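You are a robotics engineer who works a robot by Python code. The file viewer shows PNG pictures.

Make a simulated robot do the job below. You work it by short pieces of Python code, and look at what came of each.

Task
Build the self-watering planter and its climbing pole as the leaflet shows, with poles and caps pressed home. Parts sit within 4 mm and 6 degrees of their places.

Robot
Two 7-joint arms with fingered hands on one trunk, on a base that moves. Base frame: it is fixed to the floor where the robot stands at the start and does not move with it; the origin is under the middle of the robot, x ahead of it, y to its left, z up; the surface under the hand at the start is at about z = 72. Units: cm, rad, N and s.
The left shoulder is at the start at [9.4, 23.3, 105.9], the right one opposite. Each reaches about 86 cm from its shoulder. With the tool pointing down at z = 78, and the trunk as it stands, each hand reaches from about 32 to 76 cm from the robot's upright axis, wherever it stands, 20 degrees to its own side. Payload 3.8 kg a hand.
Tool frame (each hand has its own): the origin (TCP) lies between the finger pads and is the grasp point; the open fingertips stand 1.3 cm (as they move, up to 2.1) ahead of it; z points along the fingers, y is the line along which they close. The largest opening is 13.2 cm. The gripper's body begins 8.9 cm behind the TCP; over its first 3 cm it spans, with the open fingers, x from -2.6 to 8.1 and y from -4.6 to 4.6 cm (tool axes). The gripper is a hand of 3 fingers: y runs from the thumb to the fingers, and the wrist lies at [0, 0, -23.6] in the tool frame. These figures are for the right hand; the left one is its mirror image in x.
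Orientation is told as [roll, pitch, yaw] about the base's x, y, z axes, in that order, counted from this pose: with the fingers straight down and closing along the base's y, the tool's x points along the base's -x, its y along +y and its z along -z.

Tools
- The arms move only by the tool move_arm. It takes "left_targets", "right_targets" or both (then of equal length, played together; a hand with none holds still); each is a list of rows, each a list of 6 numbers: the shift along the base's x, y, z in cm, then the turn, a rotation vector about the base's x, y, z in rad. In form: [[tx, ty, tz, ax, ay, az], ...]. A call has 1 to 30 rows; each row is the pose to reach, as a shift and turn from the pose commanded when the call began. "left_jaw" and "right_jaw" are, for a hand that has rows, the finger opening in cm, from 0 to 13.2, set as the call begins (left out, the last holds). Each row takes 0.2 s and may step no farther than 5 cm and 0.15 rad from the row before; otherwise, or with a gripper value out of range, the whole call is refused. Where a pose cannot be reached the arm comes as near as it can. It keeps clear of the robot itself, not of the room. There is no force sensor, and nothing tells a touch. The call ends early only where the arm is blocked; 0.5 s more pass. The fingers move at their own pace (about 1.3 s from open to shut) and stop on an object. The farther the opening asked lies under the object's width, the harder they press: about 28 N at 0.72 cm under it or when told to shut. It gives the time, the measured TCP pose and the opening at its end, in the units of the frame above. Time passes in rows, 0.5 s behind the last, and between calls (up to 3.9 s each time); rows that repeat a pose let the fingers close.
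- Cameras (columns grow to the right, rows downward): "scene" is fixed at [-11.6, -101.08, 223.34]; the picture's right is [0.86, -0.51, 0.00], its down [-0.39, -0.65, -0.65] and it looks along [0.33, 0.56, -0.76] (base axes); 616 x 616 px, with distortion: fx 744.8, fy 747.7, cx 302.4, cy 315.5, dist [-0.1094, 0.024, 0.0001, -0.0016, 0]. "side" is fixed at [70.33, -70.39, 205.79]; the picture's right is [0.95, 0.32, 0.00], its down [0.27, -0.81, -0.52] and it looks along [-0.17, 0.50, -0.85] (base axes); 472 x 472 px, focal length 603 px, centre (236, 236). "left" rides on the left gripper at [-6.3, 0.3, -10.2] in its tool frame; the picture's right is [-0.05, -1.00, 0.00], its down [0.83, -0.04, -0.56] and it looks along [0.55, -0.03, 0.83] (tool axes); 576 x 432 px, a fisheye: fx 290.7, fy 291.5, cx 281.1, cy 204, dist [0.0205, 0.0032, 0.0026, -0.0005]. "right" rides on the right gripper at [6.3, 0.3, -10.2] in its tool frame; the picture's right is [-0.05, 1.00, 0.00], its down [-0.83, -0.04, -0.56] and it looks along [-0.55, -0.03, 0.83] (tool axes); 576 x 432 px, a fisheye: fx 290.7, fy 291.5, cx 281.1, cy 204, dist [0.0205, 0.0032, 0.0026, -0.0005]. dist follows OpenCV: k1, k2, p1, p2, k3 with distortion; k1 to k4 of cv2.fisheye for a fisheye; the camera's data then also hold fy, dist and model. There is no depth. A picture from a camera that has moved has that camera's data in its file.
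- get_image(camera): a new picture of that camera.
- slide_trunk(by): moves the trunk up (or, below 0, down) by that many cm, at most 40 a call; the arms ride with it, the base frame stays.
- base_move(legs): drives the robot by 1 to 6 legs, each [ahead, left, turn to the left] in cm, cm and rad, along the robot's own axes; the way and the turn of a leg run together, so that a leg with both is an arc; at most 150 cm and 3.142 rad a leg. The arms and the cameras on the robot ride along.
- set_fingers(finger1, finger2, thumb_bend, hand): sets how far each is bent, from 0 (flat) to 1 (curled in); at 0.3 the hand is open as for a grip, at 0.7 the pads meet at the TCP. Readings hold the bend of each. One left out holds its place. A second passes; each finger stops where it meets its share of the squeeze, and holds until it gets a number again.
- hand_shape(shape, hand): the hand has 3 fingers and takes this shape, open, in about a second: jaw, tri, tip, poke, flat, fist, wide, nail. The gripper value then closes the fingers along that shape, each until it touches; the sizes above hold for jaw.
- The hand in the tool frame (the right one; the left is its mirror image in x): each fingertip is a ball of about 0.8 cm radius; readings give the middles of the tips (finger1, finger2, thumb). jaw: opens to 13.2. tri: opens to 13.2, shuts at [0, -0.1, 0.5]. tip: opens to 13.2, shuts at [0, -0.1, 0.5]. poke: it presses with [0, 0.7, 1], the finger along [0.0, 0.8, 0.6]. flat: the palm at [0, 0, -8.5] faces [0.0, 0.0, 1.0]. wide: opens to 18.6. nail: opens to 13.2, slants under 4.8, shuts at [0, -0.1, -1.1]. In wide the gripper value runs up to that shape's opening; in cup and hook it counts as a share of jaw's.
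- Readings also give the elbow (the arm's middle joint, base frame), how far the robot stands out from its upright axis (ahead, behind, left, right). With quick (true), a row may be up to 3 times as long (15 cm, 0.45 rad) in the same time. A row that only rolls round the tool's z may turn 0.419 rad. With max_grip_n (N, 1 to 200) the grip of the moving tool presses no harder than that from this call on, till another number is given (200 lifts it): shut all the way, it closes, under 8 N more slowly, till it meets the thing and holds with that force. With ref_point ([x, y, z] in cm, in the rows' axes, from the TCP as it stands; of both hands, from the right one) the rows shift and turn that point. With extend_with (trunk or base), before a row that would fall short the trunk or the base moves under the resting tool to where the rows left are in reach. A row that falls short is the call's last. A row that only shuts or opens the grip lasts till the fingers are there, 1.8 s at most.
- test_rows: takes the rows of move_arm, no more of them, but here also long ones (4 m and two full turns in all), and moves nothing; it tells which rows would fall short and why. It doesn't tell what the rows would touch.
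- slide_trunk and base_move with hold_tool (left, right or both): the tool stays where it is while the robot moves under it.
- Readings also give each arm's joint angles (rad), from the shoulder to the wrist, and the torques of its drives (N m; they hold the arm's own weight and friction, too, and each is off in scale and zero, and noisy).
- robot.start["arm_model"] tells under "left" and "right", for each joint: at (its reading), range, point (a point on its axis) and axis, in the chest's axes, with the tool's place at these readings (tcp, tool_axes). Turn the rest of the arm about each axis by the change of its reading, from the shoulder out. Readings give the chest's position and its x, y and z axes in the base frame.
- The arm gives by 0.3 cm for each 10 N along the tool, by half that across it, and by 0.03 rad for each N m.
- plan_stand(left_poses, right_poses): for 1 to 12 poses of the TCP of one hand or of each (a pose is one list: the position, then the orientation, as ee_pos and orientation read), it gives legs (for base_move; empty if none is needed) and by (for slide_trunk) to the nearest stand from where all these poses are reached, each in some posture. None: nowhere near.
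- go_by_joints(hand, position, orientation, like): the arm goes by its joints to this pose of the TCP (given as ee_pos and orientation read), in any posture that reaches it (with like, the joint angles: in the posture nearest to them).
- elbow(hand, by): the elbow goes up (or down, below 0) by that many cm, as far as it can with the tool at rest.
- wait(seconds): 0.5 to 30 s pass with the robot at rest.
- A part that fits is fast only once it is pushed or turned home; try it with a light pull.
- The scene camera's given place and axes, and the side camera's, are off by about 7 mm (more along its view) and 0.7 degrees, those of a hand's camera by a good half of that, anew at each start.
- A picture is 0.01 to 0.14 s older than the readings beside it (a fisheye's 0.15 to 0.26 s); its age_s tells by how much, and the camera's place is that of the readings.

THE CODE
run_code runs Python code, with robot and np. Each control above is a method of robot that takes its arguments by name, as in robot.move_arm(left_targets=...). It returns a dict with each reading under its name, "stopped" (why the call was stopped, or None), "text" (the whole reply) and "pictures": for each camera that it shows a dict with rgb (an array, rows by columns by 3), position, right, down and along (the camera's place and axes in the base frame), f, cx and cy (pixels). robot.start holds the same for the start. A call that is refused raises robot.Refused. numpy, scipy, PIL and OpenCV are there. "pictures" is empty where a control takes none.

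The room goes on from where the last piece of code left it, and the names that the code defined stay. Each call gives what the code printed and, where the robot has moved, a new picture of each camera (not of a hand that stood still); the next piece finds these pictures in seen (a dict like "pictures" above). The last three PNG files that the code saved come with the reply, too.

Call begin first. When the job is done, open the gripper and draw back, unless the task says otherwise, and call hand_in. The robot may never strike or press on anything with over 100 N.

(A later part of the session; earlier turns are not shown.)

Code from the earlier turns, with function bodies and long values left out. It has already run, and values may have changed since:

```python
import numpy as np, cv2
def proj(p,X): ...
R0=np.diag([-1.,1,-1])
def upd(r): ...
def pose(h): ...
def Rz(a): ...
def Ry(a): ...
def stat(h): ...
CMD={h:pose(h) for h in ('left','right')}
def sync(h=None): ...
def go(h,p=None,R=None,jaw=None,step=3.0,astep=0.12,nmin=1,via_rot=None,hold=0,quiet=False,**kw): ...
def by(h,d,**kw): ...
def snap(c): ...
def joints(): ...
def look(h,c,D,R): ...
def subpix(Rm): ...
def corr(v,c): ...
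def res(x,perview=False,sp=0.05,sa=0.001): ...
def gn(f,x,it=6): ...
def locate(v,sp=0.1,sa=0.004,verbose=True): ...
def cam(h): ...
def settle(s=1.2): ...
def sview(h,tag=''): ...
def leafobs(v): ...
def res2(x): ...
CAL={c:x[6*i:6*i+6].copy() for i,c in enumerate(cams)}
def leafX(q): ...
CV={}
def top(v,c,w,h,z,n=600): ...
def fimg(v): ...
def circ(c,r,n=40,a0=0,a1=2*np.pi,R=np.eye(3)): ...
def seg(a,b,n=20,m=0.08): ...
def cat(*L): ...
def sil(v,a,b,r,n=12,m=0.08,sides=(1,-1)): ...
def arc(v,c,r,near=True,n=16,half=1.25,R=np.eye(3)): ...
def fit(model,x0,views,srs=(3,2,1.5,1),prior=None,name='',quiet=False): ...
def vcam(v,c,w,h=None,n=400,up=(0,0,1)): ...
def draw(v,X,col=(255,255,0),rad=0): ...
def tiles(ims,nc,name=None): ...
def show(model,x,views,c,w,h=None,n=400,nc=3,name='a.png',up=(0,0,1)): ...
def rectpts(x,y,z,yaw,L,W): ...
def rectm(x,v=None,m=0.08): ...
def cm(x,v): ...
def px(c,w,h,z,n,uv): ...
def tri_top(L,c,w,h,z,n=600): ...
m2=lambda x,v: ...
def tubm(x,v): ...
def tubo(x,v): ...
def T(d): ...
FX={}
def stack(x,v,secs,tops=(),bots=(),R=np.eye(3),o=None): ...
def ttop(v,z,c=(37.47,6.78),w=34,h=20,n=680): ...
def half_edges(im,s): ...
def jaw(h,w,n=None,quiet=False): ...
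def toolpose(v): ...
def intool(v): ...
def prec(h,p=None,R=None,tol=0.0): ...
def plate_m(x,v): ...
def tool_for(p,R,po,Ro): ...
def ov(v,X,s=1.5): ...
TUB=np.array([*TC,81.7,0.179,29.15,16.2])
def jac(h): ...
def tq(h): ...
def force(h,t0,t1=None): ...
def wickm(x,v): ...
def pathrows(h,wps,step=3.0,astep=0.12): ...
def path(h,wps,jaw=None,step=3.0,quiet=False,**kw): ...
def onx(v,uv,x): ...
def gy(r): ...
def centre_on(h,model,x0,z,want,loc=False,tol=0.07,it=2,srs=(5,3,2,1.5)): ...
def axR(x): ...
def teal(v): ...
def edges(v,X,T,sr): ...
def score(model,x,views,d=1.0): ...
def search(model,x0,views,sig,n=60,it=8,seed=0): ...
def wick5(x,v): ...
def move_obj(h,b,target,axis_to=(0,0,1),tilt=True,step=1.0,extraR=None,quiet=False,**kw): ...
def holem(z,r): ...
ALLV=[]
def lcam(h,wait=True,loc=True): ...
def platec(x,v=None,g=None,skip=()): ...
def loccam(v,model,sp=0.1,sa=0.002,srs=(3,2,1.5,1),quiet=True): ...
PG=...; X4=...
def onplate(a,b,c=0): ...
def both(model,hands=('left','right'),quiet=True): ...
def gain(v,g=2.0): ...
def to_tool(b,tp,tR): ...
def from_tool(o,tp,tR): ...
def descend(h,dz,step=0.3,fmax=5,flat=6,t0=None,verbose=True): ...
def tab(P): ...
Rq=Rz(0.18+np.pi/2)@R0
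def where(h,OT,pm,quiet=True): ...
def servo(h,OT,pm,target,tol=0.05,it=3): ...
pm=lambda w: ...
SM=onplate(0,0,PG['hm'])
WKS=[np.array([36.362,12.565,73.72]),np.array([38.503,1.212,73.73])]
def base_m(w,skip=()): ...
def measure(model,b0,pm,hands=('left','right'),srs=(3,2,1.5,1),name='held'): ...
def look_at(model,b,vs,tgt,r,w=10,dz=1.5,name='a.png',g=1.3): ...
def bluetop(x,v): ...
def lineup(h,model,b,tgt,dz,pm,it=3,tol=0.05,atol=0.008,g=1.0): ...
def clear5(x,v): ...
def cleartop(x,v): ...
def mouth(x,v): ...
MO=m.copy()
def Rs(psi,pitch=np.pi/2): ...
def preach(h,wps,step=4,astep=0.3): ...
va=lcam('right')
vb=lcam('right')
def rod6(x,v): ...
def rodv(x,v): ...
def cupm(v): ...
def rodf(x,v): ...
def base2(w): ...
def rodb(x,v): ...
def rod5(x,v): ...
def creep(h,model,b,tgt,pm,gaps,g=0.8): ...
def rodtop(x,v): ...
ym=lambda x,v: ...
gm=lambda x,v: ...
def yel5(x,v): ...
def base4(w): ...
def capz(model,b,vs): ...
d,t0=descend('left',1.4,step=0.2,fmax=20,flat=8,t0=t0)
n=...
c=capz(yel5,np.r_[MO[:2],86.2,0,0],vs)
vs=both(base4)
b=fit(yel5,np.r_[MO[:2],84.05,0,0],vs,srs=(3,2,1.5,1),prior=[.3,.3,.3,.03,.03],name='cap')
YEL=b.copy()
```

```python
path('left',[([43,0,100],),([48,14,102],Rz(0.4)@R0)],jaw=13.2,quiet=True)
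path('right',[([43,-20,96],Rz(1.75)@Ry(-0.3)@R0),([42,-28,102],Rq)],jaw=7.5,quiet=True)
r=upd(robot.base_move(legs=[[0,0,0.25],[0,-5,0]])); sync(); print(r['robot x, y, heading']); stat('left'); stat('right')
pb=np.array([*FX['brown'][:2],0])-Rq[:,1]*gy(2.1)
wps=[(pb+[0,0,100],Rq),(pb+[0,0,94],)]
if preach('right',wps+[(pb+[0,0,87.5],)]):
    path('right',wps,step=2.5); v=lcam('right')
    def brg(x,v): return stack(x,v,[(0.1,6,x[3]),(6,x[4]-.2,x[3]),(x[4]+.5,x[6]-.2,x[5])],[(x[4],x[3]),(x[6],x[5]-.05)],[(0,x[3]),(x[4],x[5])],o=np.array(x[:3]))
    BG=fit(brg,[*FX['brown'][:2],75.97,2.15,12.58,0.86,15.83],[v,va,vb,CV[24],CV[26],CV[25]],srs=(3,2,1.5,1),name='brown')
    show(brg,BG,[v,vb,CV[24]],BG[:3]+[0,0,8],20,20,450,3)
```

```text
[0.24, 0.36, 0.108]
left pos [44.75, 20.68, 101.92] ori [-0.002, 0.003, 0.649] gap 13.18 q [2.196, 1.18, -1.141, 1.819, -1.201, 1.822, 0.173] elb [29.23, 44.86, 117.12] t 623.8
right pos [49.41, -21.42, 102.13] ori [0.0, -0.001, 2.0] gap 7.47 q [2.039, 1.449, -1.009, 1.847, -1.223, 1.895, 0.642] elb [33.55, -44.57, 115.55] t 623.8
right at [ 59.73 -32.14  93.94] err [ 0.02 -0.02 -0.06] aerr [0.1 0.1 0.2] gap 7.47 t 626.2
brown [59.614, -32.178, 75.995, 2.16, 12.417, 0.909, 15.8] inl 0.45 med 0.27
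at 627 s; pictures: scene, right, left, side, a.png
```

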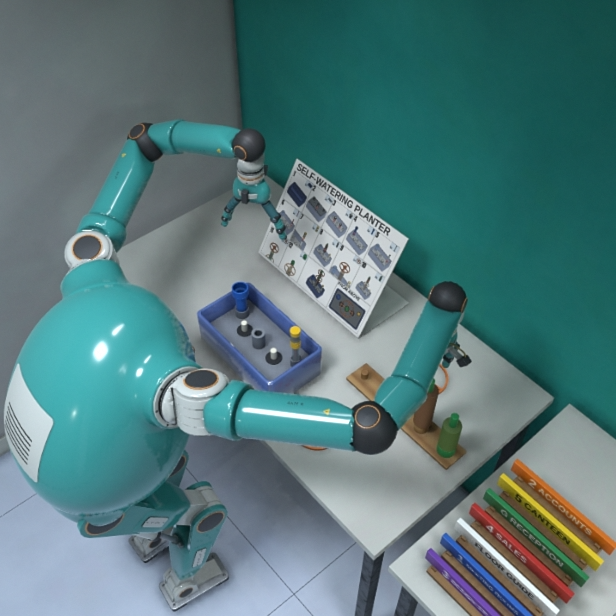

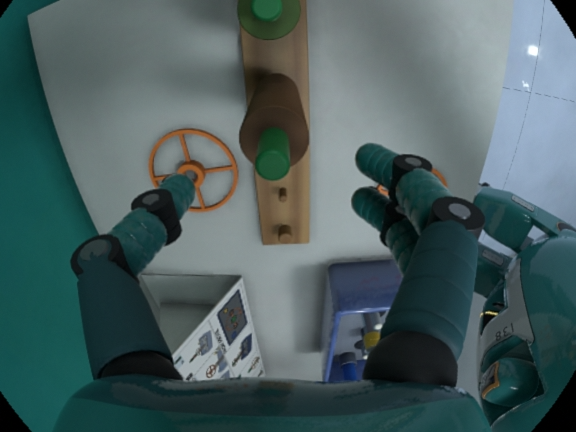

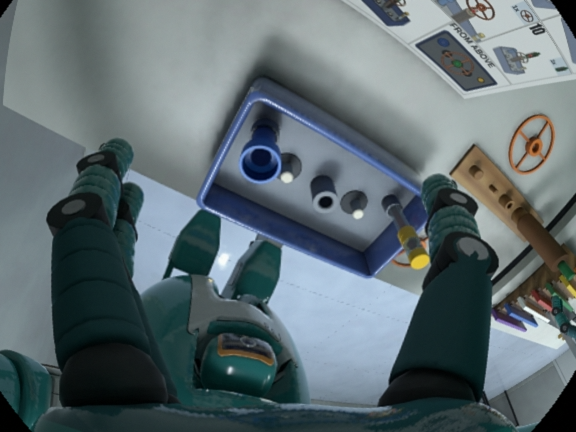

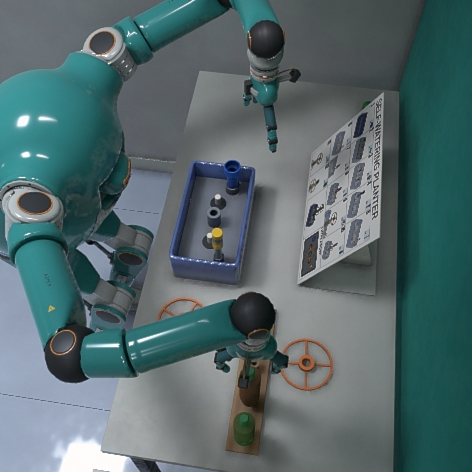

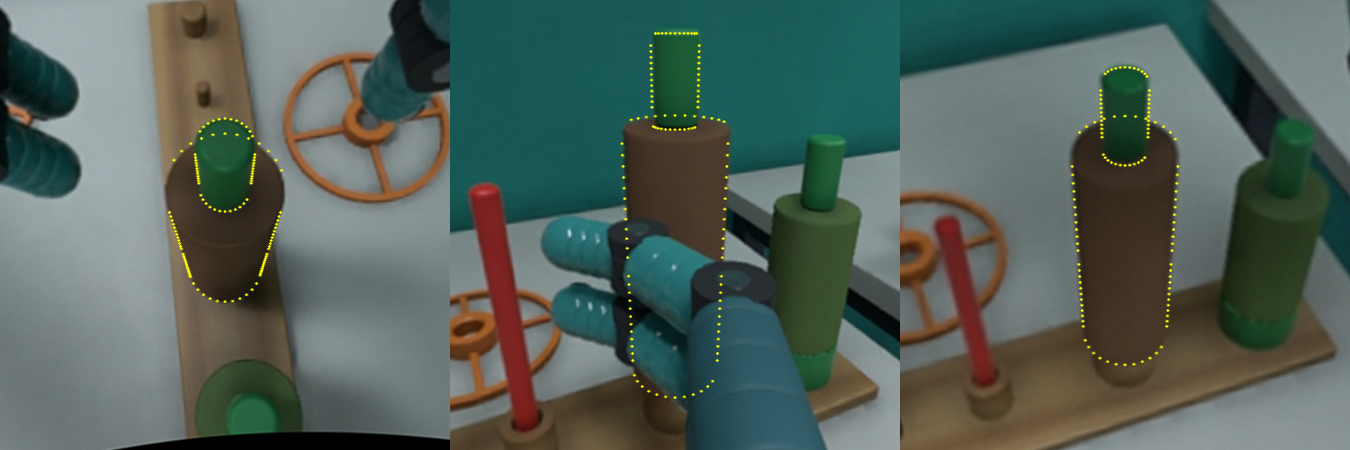

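```python
def brown5(x,v,low=True):
    secs=[(0.1,6,2.16),(6,12.2,2.16),(12.9,15.6,0.89)]+([(-2.6,-1.2,0.86)] if low else [])
    return stack(x,v,secs,[(12.42,2.14),(15.8,0.85)],[(0,2.14),(12.42,0.89)]+([(-2.8,0.8)] if low else []),R=axR(x),o=np.array(x[:3]))
go('right',pb+[0,0,87.65],step=1,quiet=True)
v,w=centre_on('right',lambda x,v:brown5([x[0],x[1],76.0,0,0],v,False),BG[:2],87.2,[0,gy(2.1)],it=2,tol=0.09,srs=(4,3,2,1.5))
jaw('right',4.8,n=7); jaw('right',0); jaw('right',0,n=18)
t0=tq('right')
for k in range(3):
    by('right',[0,0,1.5],step=0.4,quiet=True); print(force('right',t0))
v=lcam('right'); b=fit(lambda x,v:brown5(x,v,False),[*w,80.5,0,0],[v],srs=(5,3,2,1.5,1),prior=[.3,.3,.05,.03,.03],name='held'); OT=to_tool(b,*toolpose(v)); print(OT)
tiles([draw(vcam(v,b[:3]+[0,0,9],16,16,450),brown5(b,v,False)[0]),vcam(corr(snap('scene'),CAL['scene']),[59.6,-32,82],24,24,450)],2,'a.png');
```

```text
obj [ 59.67 -32.26] in tool [ 0.31 -0.06  0.27] tool z 87.47
obj [ 59.62 -32.13] in tool [-0.08  0.16  0.41] tool z 87.61
obj [ 59.62 -32.13] in tool [-0.09  0.16  0.41] tool z 87.61
right gap 4.79 tips [[1.19, 3.22, 0.47], [-1.19, 3.21, 0.51], [-0.02, -3.32, 0.54]] bend [0.55, 0.55, 0.56]
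right gap 3.93 tips [[1.14, 2.84, 0.54], [-1.18, 2.96, 0.5], [0.02, -2.77, 0.39]] bend [0.58, 0.58, 0.59]
right gap 3.72 tips [[1.15, 2.57, 0.55], [-1.25, 2.78, 0.44], [0.05, -2.62, 0.33]] bend [0.59, 0.58, 0.59]
[ 0.35  0.08 -0.58]
[0.17 0.06 0.4 ]
[ 0.08 -0.38  0.27]
held [59.703, -32.241, 80.528, -0.011, -0.022] inl 0.70 med 0.21
(array([ 0.11,  0.1 , 11.58]), array([-0.02,  0.02, -1.  ]))
at 642 s; pictures: scene, right, side, a.png
```

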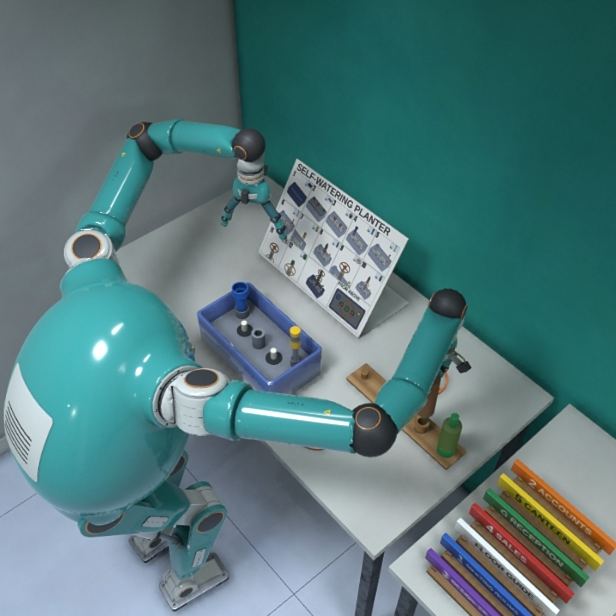

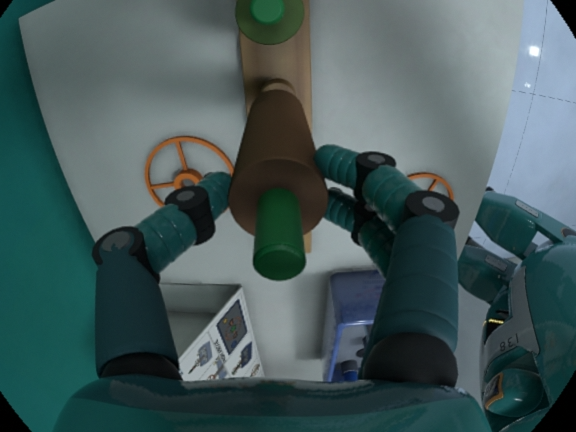

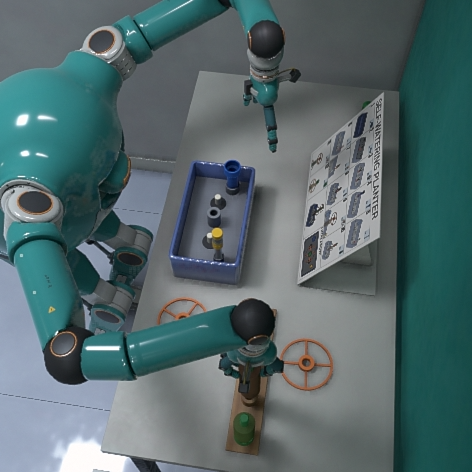

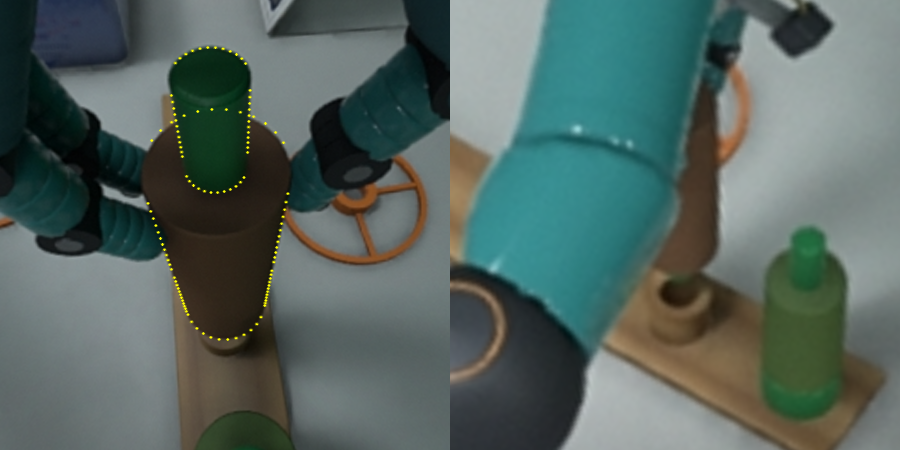

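```python
go('left',[48,34,101],Rz(0.7)@R0,quiet=True)
wps=[(pb+[0,0,100.5],),([54,-12,100.5],),([51,8,100.5],),([SM[0]+.2,SM[1],100.5],),([SM[0]+.2,SM[1],98],)]
if preach('right',wps+[([SM[0],SM[1],91],)]):
    path('right',wps,step=2.2)
    Rl=Rz(0.55)@Ry(0.42)@R0; pl_=look('left',SM+[0,0,3],29,Rl); print(pl_)
    if preach('left',[([54,22,97],Rl),(pl_,)]): path('left',[([54,22,97],Rl),(pl_,)],step=2)
    def base5(w): return cat(base_m(w),yel5(YEL,w))
    vs=both(base5,quiet=False); b0=from_tool(OT,*toolpose(vs[1])); print(b0)
    def brm(x,v): return brown5(x,v,v['hand']=='left')
    b=fit(brm,b0,vs,srs=(4,3,2,1.5,1),prior=[.5,.5,.5,.05,.05],name='held LR'); look_at(brm,b,vs,SM,0.95,w=22,dz=8); joints()
```

```text
right at [37.6   6.98 98.07] err [0.   0.08 0.07] aerr [0.2 0.  0.1] gap 3.66 t 650.6
[49.43 14.95 92.83]
left at [49.38 15.   92.84] err [-0.05  0.05  0.01] aerr [0.  0.  0.1] gap 13.18 t 653.5
cam shift [-0.44  0.32 -0.03] rot [-0.34 -0.24  0.58] n 175 of 214
cam shift [ 0.15  0.13 -0.37] rot [-0.02 -0.06  0.02] n 37 of 45
[37.56  7.08 85.92 -0.01 -0.02]
held LR [37.428, 7.003, 85.951, -0.022, -0.004] inl 0.38 med 0.28
left [2.093, 0.92, -1.372, 1.356, -0.991, 1.695, -0.201] elb [34.62, 38.7, 113.05]
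right [2.3, 0.721, -1.225, 1.881, -1.213, 1.642, 1.635] elb [41.95, -22.48, 118.62]
at 655 s; pictures: scene, right, left, side, a.png
```

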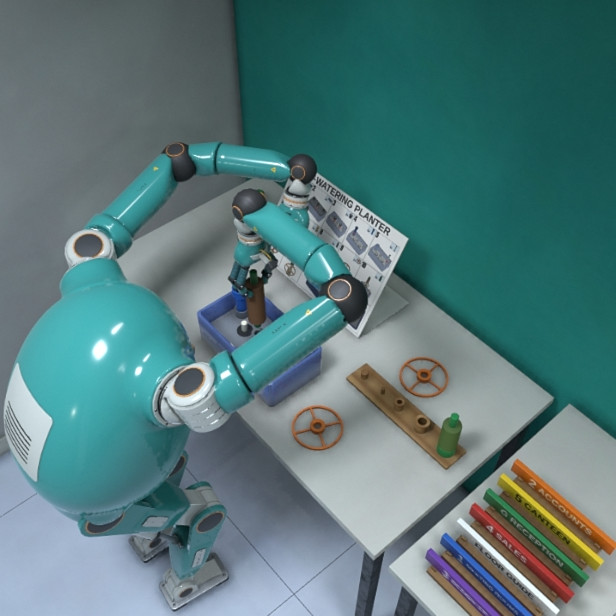

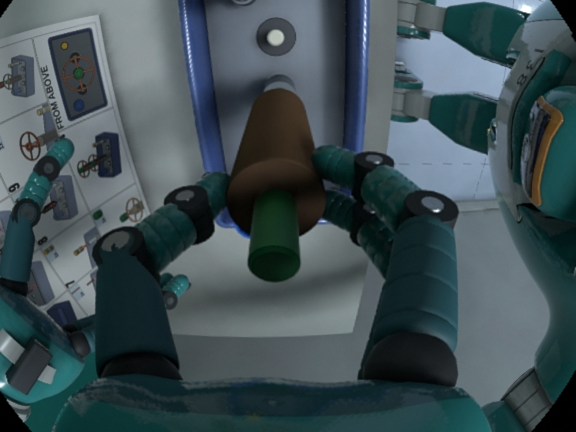

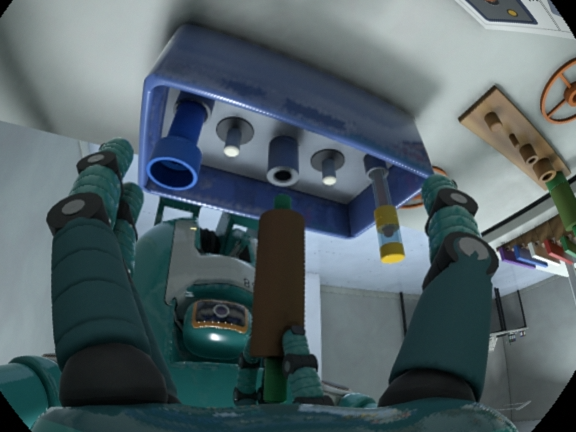

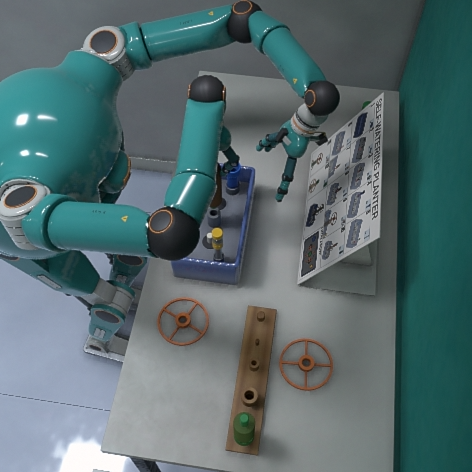

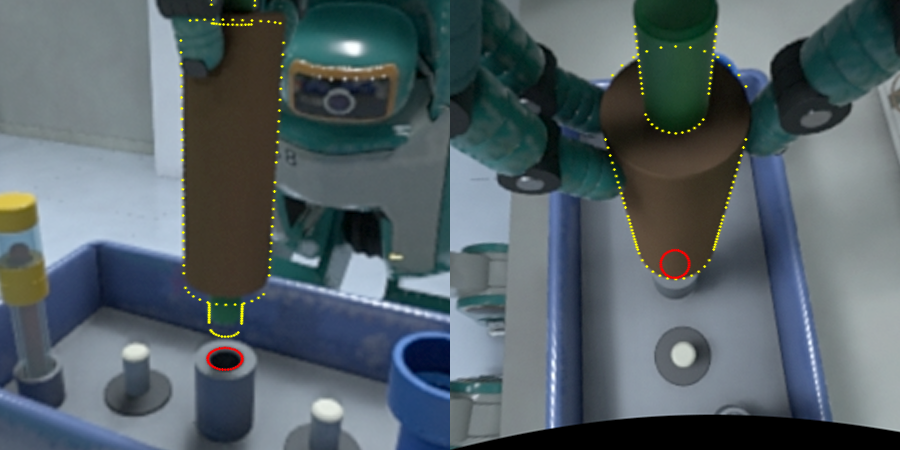

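```python
rawl,rawr=ALLV[-2],ALLV[-1]
tiles([draw(vcam(v,X4[:3]+[0,0,5],30,18,900),base5(v)[0]) for v in (rawl,vs[0])],1,'a.png')
tiles([ov(v,np.vstack([base5(v)[0],tubo(TUB,v)[0]])) for v in (rawr,vs[1])],1,'b.png');
```

```text
at 655 s; pictures: a.png, b.png
```

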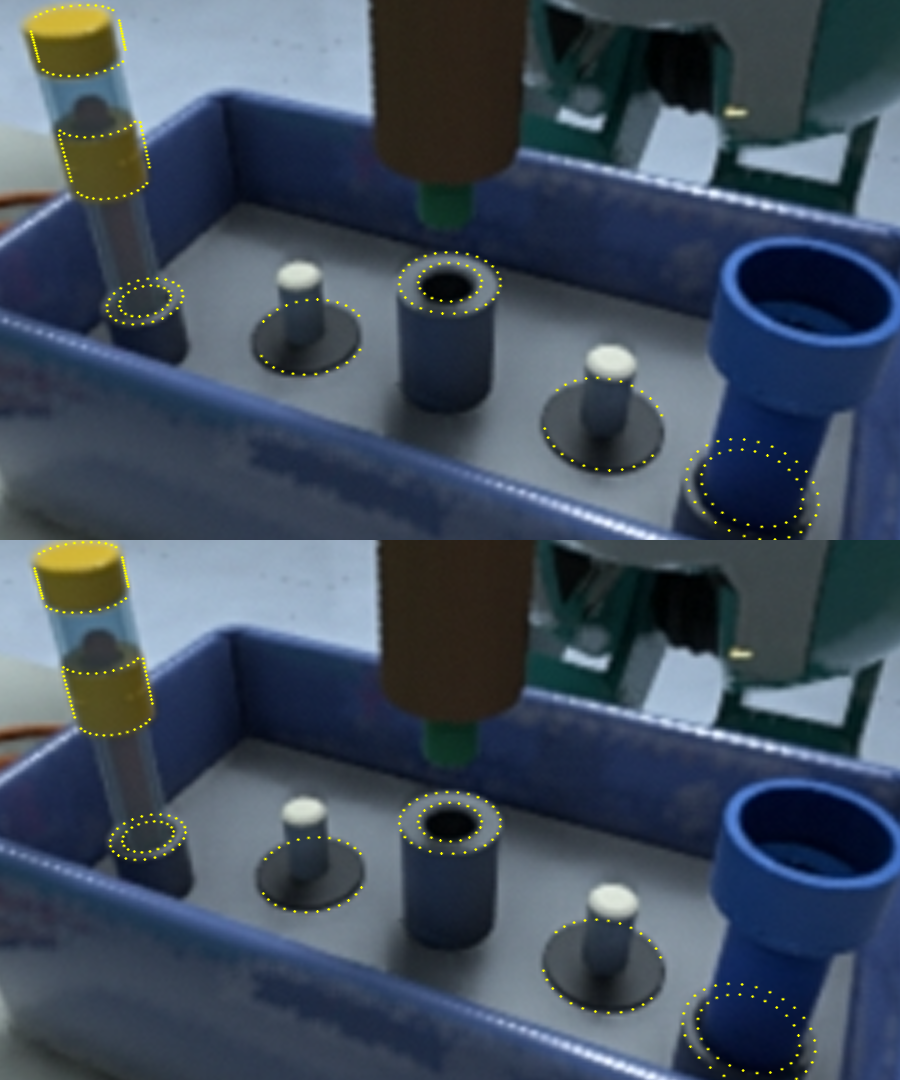

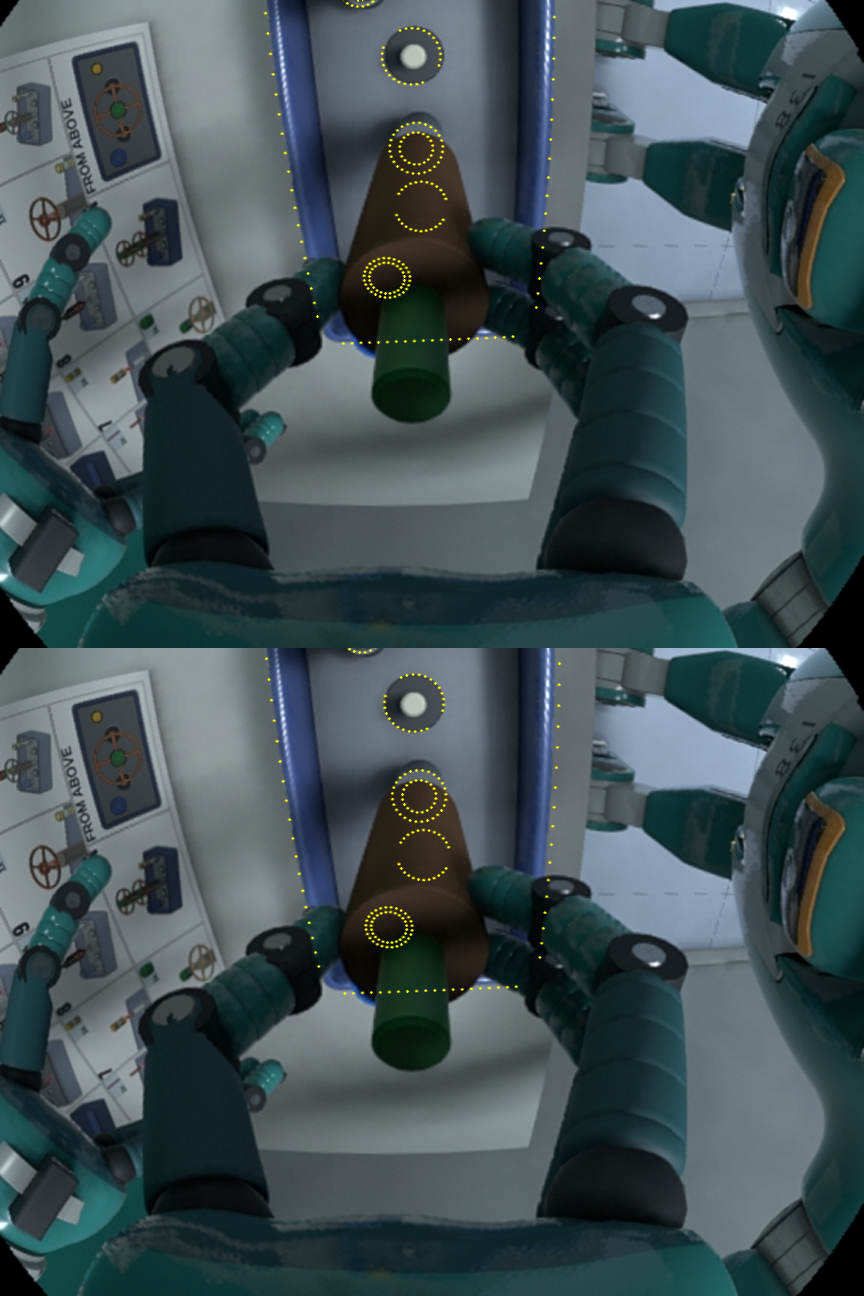

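```python
good_v=[]
for v in ALLV:
    if np.linalg.norm(v['position'][:2]-X4[:2])<26 and v['position'][2]<115:
        w,c=loccam(v,lambda w:cat(platec(X4,skip=('hl','hr'))),srs=(2,1.5,1)); X,T_=platec(X4,skip=('hl','hr')); e,n,wt=edges(w,X,T_,1); r=((proj(w,X)-e)*n).sum(1)
        k=((wt>0)&(np.abs(r)<.5)).sum()
        if k>85 and np.abs(c[:3]).max()<0.2: good_v.append(w)
print(len(good_v))
gv_=good_v[::max(1,len(good_v)//14)]
TUB=fit(tubo,[37.36,6.92,81.75,0.179,29.15,16.2],gv_,srs=(2,1.5,1),name='tub'); 
def edge_m(x,v): return rectm([x[0],x[1],X4[2],x[2],x[3],x[4]],v,0.12)
def sock_m(w):
    c=SM; return cat(circ(c,PG['Rm'],28),circ(c,PG['rm'],20),sil(w,c-[0,0,4.3],c-[0,0,.2],PG['Rm'],12),arc(w,c-[0,0,PG['hm']],PG['Rm'],True,14))
def wicks_m(w,idx=(0,1)):
    L=[]
    for i in idx:
        k=WKS[i]; L+=[arc(w,k+[0,0,3.19],2.03,False,12),arc(w,k+[0,0,2.89],2.03,True,12),arc(w,k+[0,0,6.0],0.8,False,8)]
    return cat(*L)
def ref_pole(w):
    if w['hand']=='left': return cat(sock_m(w),wicks_m(w),tubo(TUB,w))
    return cat(arc(w,SM-[0,0,PG['hm']],PG['Rm'],True,14,1.0),wicks_m(w,(1,)),tubo(TUB,w))
vs=both(ref_pole,quiet=False)
def brg2(x,v):
    if v['hand']=='left': return stack(x,v,[(0.1,6,2.16),(6,12.2,2.16),(x[5]+.3,-1.2,x[6])],[],[(0,2.14),(x[5],x[6]-.06)],R=axR(x),o=np.array(x[:3]))
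    return brown5(x,v,False)
x=fit(brg2,[*b,-2.7,0.86],vs,srs=(4,3,2,1.5,1),prior=[.5,.5,.5,.05,.05,.3,.05],name='held LR'); BX=x[5:].copy(); b=x[:5]
def brm(x,v): return brg2(np.r_[x[:5],BX],v)
tiles([draw(draw(vcam(v,SM+[0,0,3],18,18,550),brm(b,v)[0]),ref_pole(v)[0],(255,0,0)) for v in vs],2,'a.png');
```

```text
6
tub [37.333, 6.913, 81.693, 0.179, 29.143, 16.27] inl 0.34 med 0.23
cam shift [-0.1  -0.01 -0.04] rot [ 0.05  0.12 -0.09] n 125 of 160
cam shift [0.17 0.02 0.11] rot [ 0.01 -0.03  0.02] n 50 of 60
held LR [37.448, 6.903, 86.395, -0.024, -0.004, -3.625, 0.864] inl 0.56 med 0.24
at 656 s; pictures: scene, side, a.png
```

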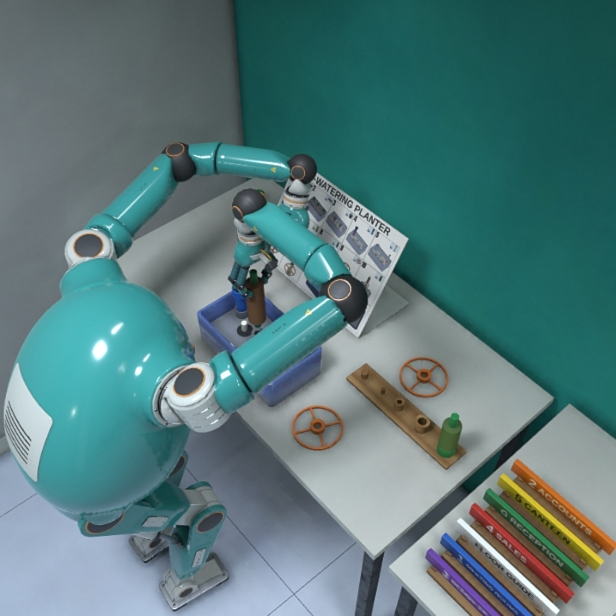

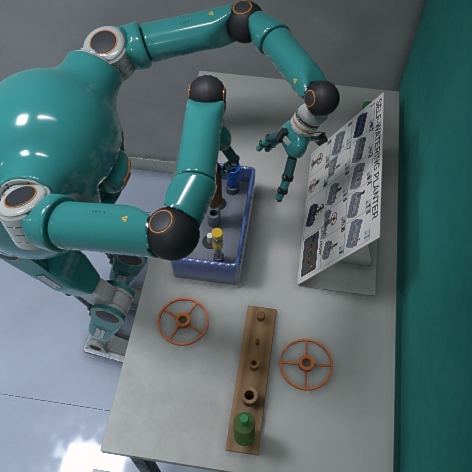

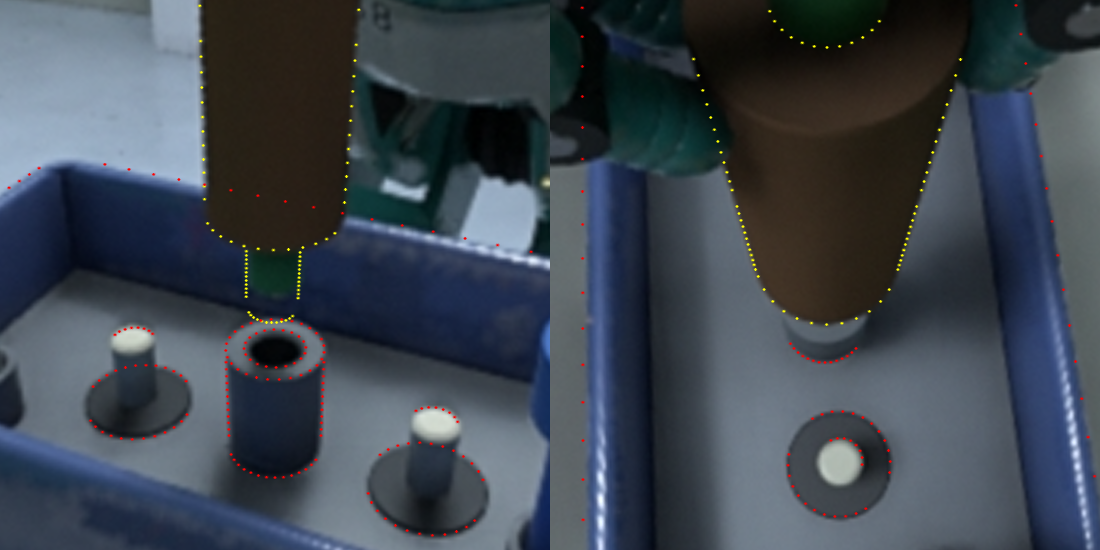

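```python
def ref_pole(w):
    if w['hand']=='left': return cat(sock_m(w),wicks_m(w))
    return cat(arc(w,SM-[0,0,PG['hm']],PG['Rm'],True,16,1.0),wicks_m(w,(1,)),circ(WKS[1]+[0,0,6.0],0.78,16))
vs=both(ref_pole,quiet=False)
x=fit(brg2,[*b,-2.6,0.86],vs,srs=(2,1.5,1),prior=[.5,.5,.5,.05,.05,.1,.05],name='held LR'); BX=x[5:].copy(); b=x[:5]
tg=SM+[0,0,-BX[0]]
move_obj('right',b,tg+[0,0,1.3],quiet=True)
b,vs=measure(brm,np.r_[tg+[0,0,1.3],0,0],ref_pole); print(b[:3]-tg,b[3:]*57.3)
if np.abs(b[3:]).max()>0.008:
    move_obj('right',b,tg+[0,0,1.1],quiet=True); b,vs=measure(brm,np.r_[tg+[0,0,1.1],0,0],ref_pole); print(b[:3]-tg,b[3:]*57.3)
b,vs=creep('right',brm,b,tg,ref_pole,[0.7,0.4,0.2],g=0.7)
tiles([draw(draw(vcam(v,SM+[0,0,1],10,10,500),brm(b,v)[0]),ref_pole(v)[0],(255,0,0)) for v in vs],2,'a.png');
```

```text
cam shift [-0.21 -0.04 -0.09] rot [ 0.09  0.08 -0.  ] n 99 of 126
cam shift [ 0.17  0.12 -0.61] rot [-0.01 -0.04  0.06] n 63 of 64
held LR [37.454, 6.889, 86.324, -0.028, -0.005, -2.6, 0.881] inl 0.44 med 0.25
held [37.403, 6.841, 85.045, -0.002, 0.004] inl 0.42 med 0.28
[ 0.01 -0.06  1.35] [-0.13  0.25]
  [37.457, 6.923, 84.339, -0.004, 0.004] inl 0.40 med 0.25
   off [0.06 0.03 0.64] q [2.255, 0.74, -1.236, 1.927, -1.253, 1.597, 1.642]
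  [37.292, 6.983, 83.971, 0.003, 0.004] inl 0.40 med 0.24
   off [-0.1   0.09  0.28] q [2.251, 0.74, -1.237, 1.936, -1.257, 1.593, 1.649]
  [37.407, 6.955, 83.857, 0.003, 0.004] inl 0.38 med 0.24
   off [0.01 0.06 0.16] q [2.248, 0.742, -1.239, 1.936, -1.26, 1.592, 1.646]
at 665 s; pictures: scene, right, side, a.png
```

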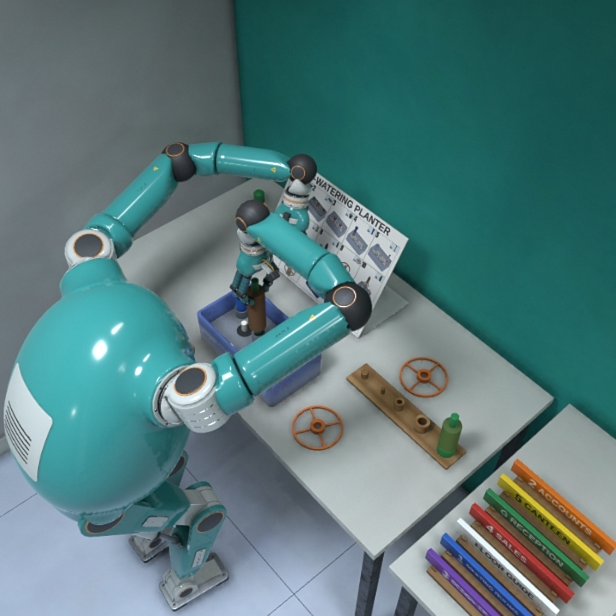

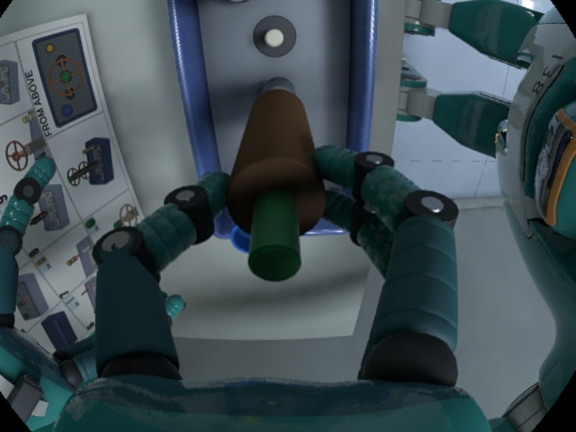

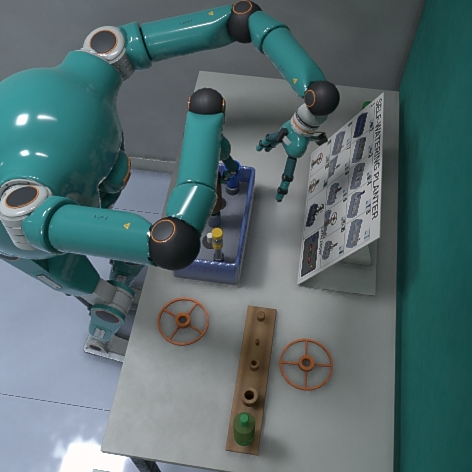

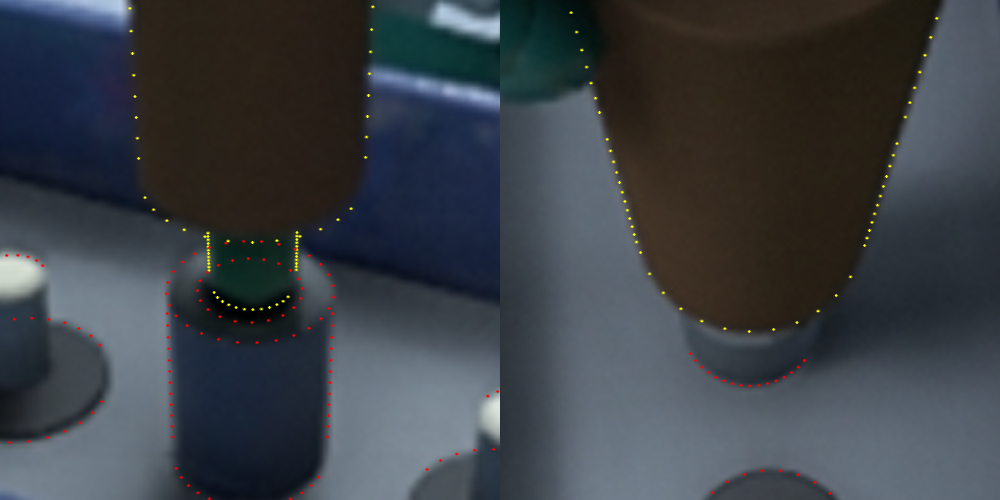

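```python
by('right',[0,-0.03,0],quiet=True)
d,t0=descend('right',3.2,step=0.25,fmax=8,flat=5)
vs=both(lambda w:cat(wicks_m(w,(0,1) if w['hand']=='left' else (1,)),arc(w,SM-[0,0,PG['hm']],PG['Rm'],True,14,1.0)))
b=fit(lambda x,v:brown5(x,v,False),np.r_[SM[:2],b[2]-d+0.25,0,0],vs,srs=(4,3,2,1.5,1),prior=[.3,.3,.3,.03,.03],name='pole'); print(b[:3]-SM)
tiles([draw(vcam(v,SM+[0,0,3],14,14,500),brown5(b,v,False)[0]) for v in vs],2,'a.png');
```

```text
0.25 z95.50 e0.05 F(0.2 -0.8 1.9) | 0.50 z95.11 e-0.09 F(0.1 -0.6 1.7) | 0.75 z94.96 e0.01 F(0.4 -0.7 1.7) | 1.00 z94.71 e0.01 F(0.4 -0.7 1.9) | 1.25 z94.38 e-0.07 F(0.4 -0.9 1.7) | 1.50 z94.11 e-0.09 F(0.4 -0.8 1.3) | 1.75 z93.99 e0.04 F(0.4 -0.8 1.9) | 2.00 z93.79 e0.09 F(0.4 -0.8 1.8) | 2.25 z93.51 e0.06 F(0.5 -0.7 1.7) | 2.50 z93.22 e0.02 F(-0.1 0.1 1.0) | 2.75 z92.96 e0.01 F(-0.1 -0.6 2.0) | 3.00 z92.69 e-0.01 F(0.4 1.1 3.0) | 3.20 z92.67 e0.17 F(0.3 0.5 6.5)
pole [37.4, 6.931, 80.872, 0.003, 0.003] inl 0.45 med 0.22
[ 0.    0.03 -0.22]
at 675 s; pictures: scene, right, side, a.png
```

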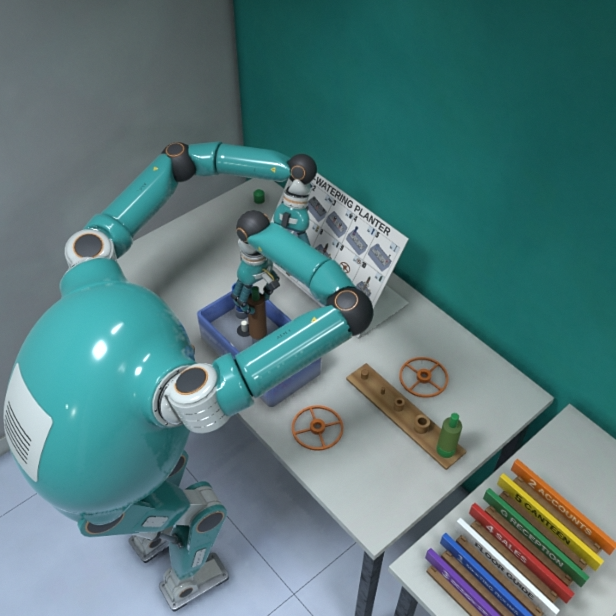

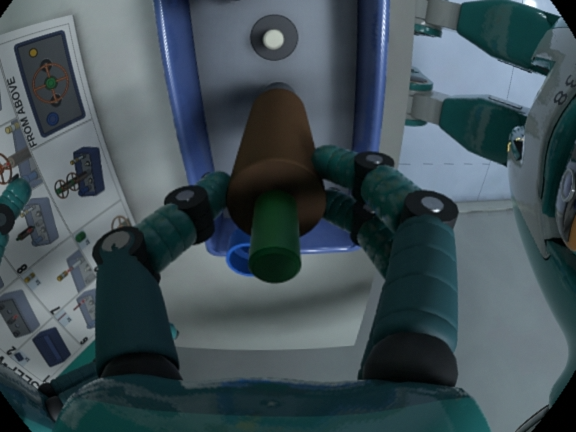

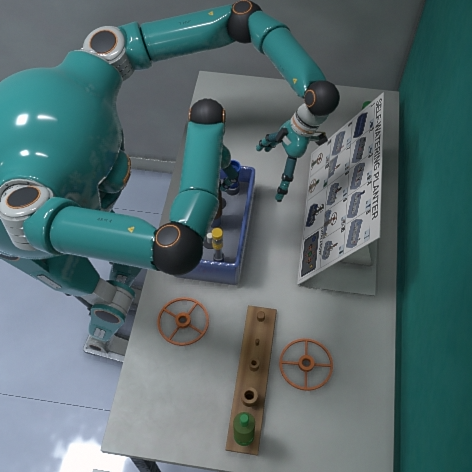

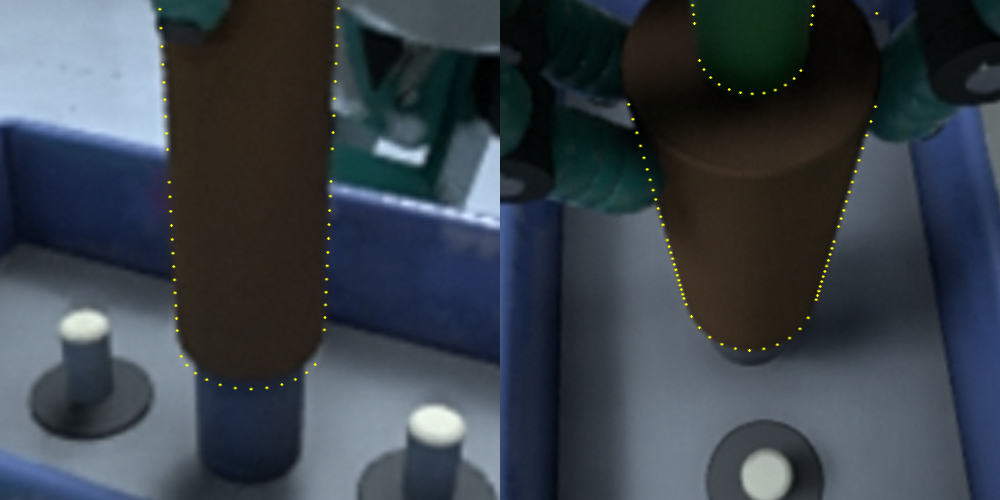

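```python
jaw('right',0,n=30); zc=CMD['right'][0][2]+0.25
d,t0=descend('right',1.8,step=0.25,fmax=25,flat=8,t0=t0)
settle(0.6); print(force('right',t0),pose('right')[0])
go('right',np.r_[CMD['right'][0][:2],zc],step=0.3,quiet=True); settle(); print('neutral',force('right',t0),pose('right')[0]); i0=snap('left')
for k in range(2):
    by('right',[0,0,0.25],quiet=True,nmin=2); print(force('right',t0),pose('right')[0])
settle(); i1=snap('left')
def flow(a,b,pts,hw=10):
    out=[]
    for X in pts:
        u=np.round(proj(a,X)).astype(int); A=cv2.cvtColor(a['rgb'],cv2.COLOR_RGB2GRAY); B=cv2.cvtColor(b['rgb'],cv2.COLOR_RGB2GRAY); s=8
        r=subpix(cv2.matchTemplate(B[u[1]-hw-s:u[1]+hw+s+1,u[0]-hw-s:u[0]+hw+s+1],A[u[1]-hw:u[1]+hw+1,u[0]-hw:u[0]+hw+1],cv2.TM_CCOEFF_NORMED))
        dz=proj(a,np.array(X)+[0,0,1])-proj(a,X)
        out.append(None if r is None else round(float((np.array(r[1:])-s)@dz/(dz@dz)),2))
    return out
a_=corr(i0,CAL['left']); b_=corr(i1,CAL['left'])
print('rise: wick L, wick R, socket foot, pole foot, tub corner',flow(a_,b_,[WKS[0]+[0,0,6],WKS[1]+[0,0,6],SM+[1.4,.9,-4.5],SM+[1.8,1.2,0],np.array(rectpts(*TUB)[2])]))
```

```text
right gap 3.65 tips [[1.2, 2.43, 0.38], [-1.2, 2.77, 0.4], [0.05, -2.62, 0.33]] bend [0.6, 0.59, 0.6]
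0.25 z92.52 e0.27 F(-1.8 -0.3 13.4) | 0.50 z92.72 e0.72 F(-1.6 -1.0 17.5) | 0.75 z92.69 e0.94 F(0.6 -2.1 20.8) | 1.00 z92.54 e1.04 F(0.7 -3.3 27.0) | STOP
[ 1.11 -2.46 24.95] [37.66  6.61 92.54]
neutral [ 0.07 -0.31 -0.78] [37.45  6.42 92.8 ]
[ 0.21  0.44 -2.59] [37.61  6.46 92.96]
[ 0.06  0.4  -2.33] [37.61  6.52 93.22]
rise: wick L, wick R, socket foot, pole foot, tub corner [0.36, 0.41, 0.34, 0.34, 0.02]
at 685 s; pictures: scene, right, side
```

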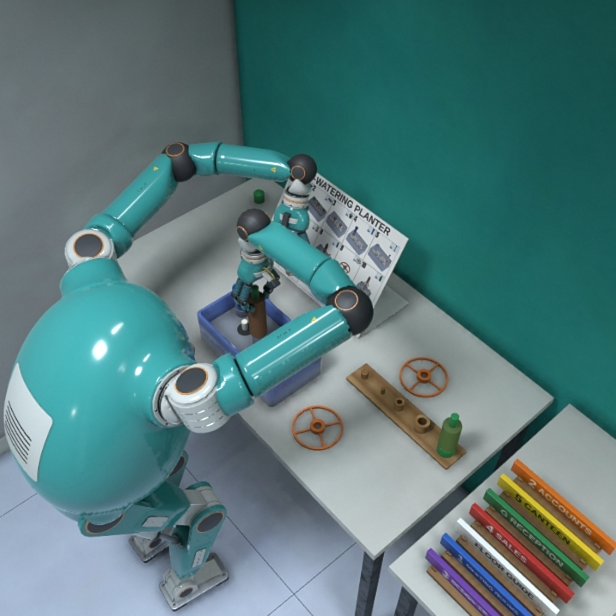

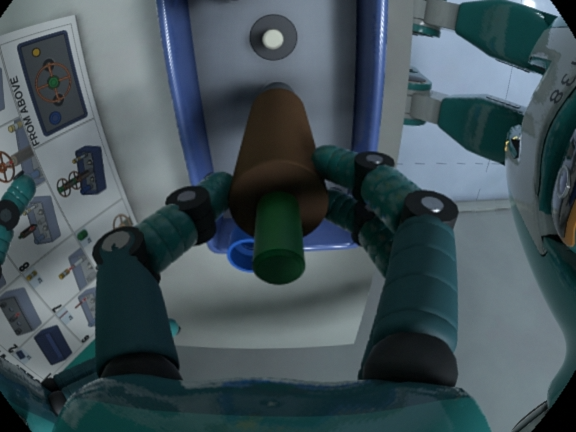

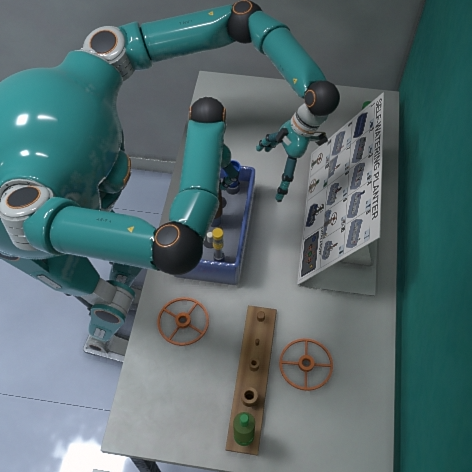

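```python
descend('right',0.9,step=0.15,fmax=5,t0=t0); by('right',[0,0,0.12],quiet=True)
jaw('right',0,n=8); jaw('right',7.5); by('right',[0,0,8],step=1.2,quiet=True)
path('right',[([41,-4,101],),([43,-12,100],Rz(1.75)@Ry(-0.35)@R0)],jaw=13.2,quiet=True)
r1=lcam('right'); l1=lcam('left')
def plate2(x,v):
    o=np.array(x[:3]); R=Rz(x[3]); P=lambda a,b,c:o+R@np.array([a,b,c])
    return cat(sil(v,P(0,0,.2),P(0,0,3.6),PG['Rm'],10),arc(v,P(0,0,0),PG['Rm'],True,12),arc(v,P(PG['a'],-PG['b'],PG['hs']),PG['Rs'],True,12),arc(v,P(PG['a'],PG['b'],PG['hs']),PG['Rb'],True,12),
      *[c for s in (1,-1) for c in (arc(v,P(0,s*5.78,.33),2.03,False,12),arc(v,P(0,s*5.78,.03),2.03,True,12))])
x=fit(plate2,X4,[l1,r1],prior=[.3,.3,.3,.02],name='plate'); print('was',X4)
BP=fit(lambda x,v:brown5(x,v,False),[*SM[:2],81.05,0,0],[l1,r1],srs=(4,3,2,1.5,1),prior=[.3,.3,.3,.03,.03],name='pole')
tiles([draw(draw(vcam(v,SM+[0,0,5],30,30,600),brown5(BP,v,False)[0]),plate2(x,v)[0],(255,0,0)) for v in (l1,r1)],2,'a.png');
```

```text
0.15 z93.00 e-0.10 F(-0.1 -0.7 -0.8) | 0.30 z92.89 e-0.06 F(-0.3 -0.1 -1.3) | 0.45 z92.62 e-0.18 F(1.2 -0.5 0.2) | 0.60 z92.59 e-0.06 F(1.0 -0.2 3.1) | 0.75 z92.57 e0.07 F(1.5 0.9 6.7) | STOP
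right gap 3.7 tips [[1.2, 2.43, 0.38], [-1.15, 2.86, 0.49], [-0.01, -2.65, 0.41]] bend [0.6, 0.58, 0.59]
right gap 7.45 tips [[1.18, 4.45, 0.48], [-1.24, 4.49, 0.5], [-0.01, -4.69, 0.38]] bend [0.48, 0.47, 0.47]
plate [37.451, 6.753, 76.463, 0.175] inl 0.39 med 0.34
was [37.4   6.9  76.58  0.18]
pole [37.336, 6.657, 81.193, -0.001, -0.003] inl 0.56 med 0.26
at 696 s; pictures: scene, right, side, a.png
```

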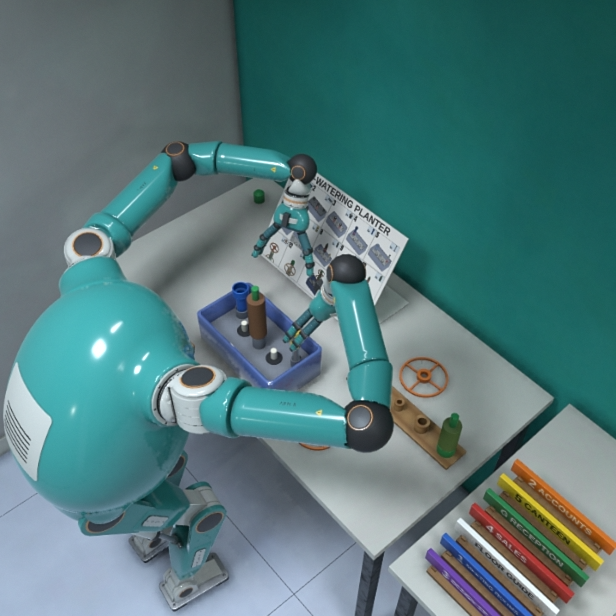

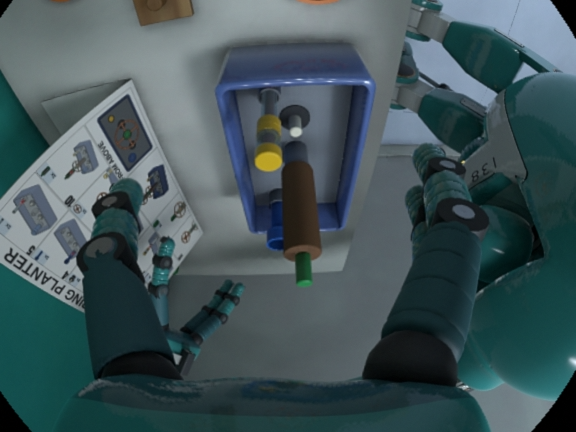

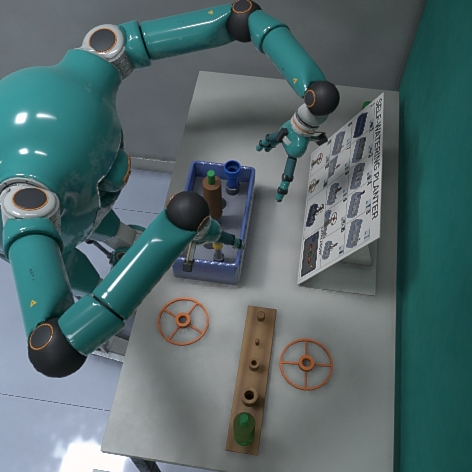

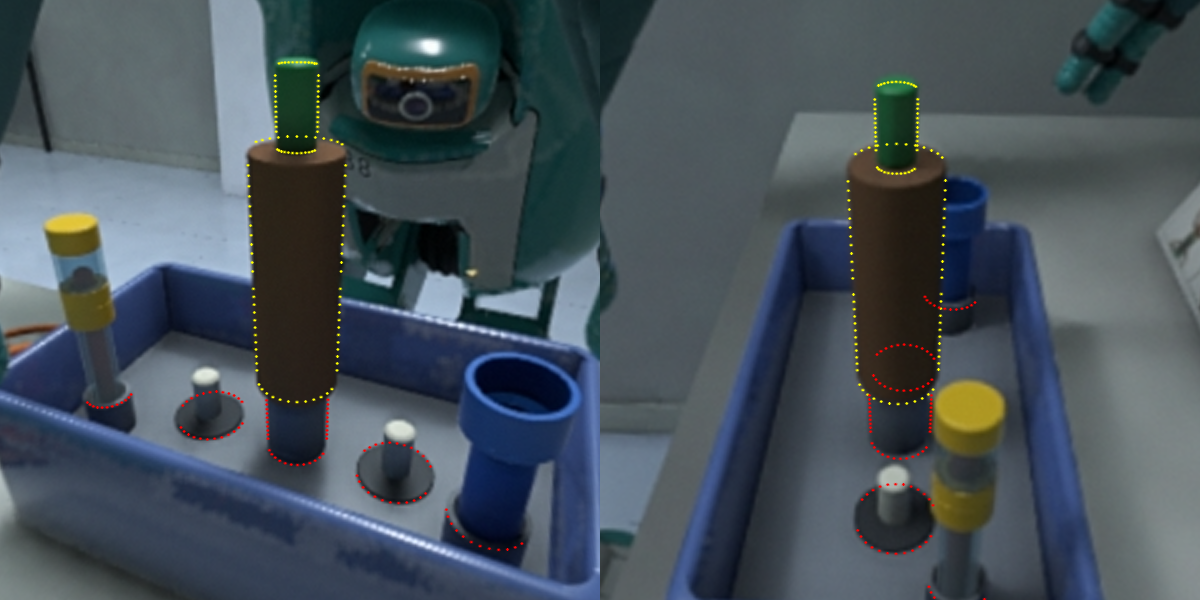

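```python
ringv=[v for v in ALLV if v['hand']=='right' and 3<proj(v,[69.2,-20.2,73])[0]<570 and 3<proj(v,[69.2,-20.2,73])[1]<370 and np.linalg.norm(v['position']-[69.2,-20.2,73])<34]
print(len(ringv))
side_v=[v for v in ringv if v['along'][2]>-0.7]; top_v=[v for v in ringv if v['along'][2]<-0.7]
print(len(side_v),len(top_v))
tiles([vcam(v,[69.2,-20.2,73],15,9,700) for v in (side_v[0],side_v[1],side_v[4],CV[24],top_v[0],top_v[-1])],2,'a.png');
```

```text
23
10 13
at 696 s; pictures: a.png
```

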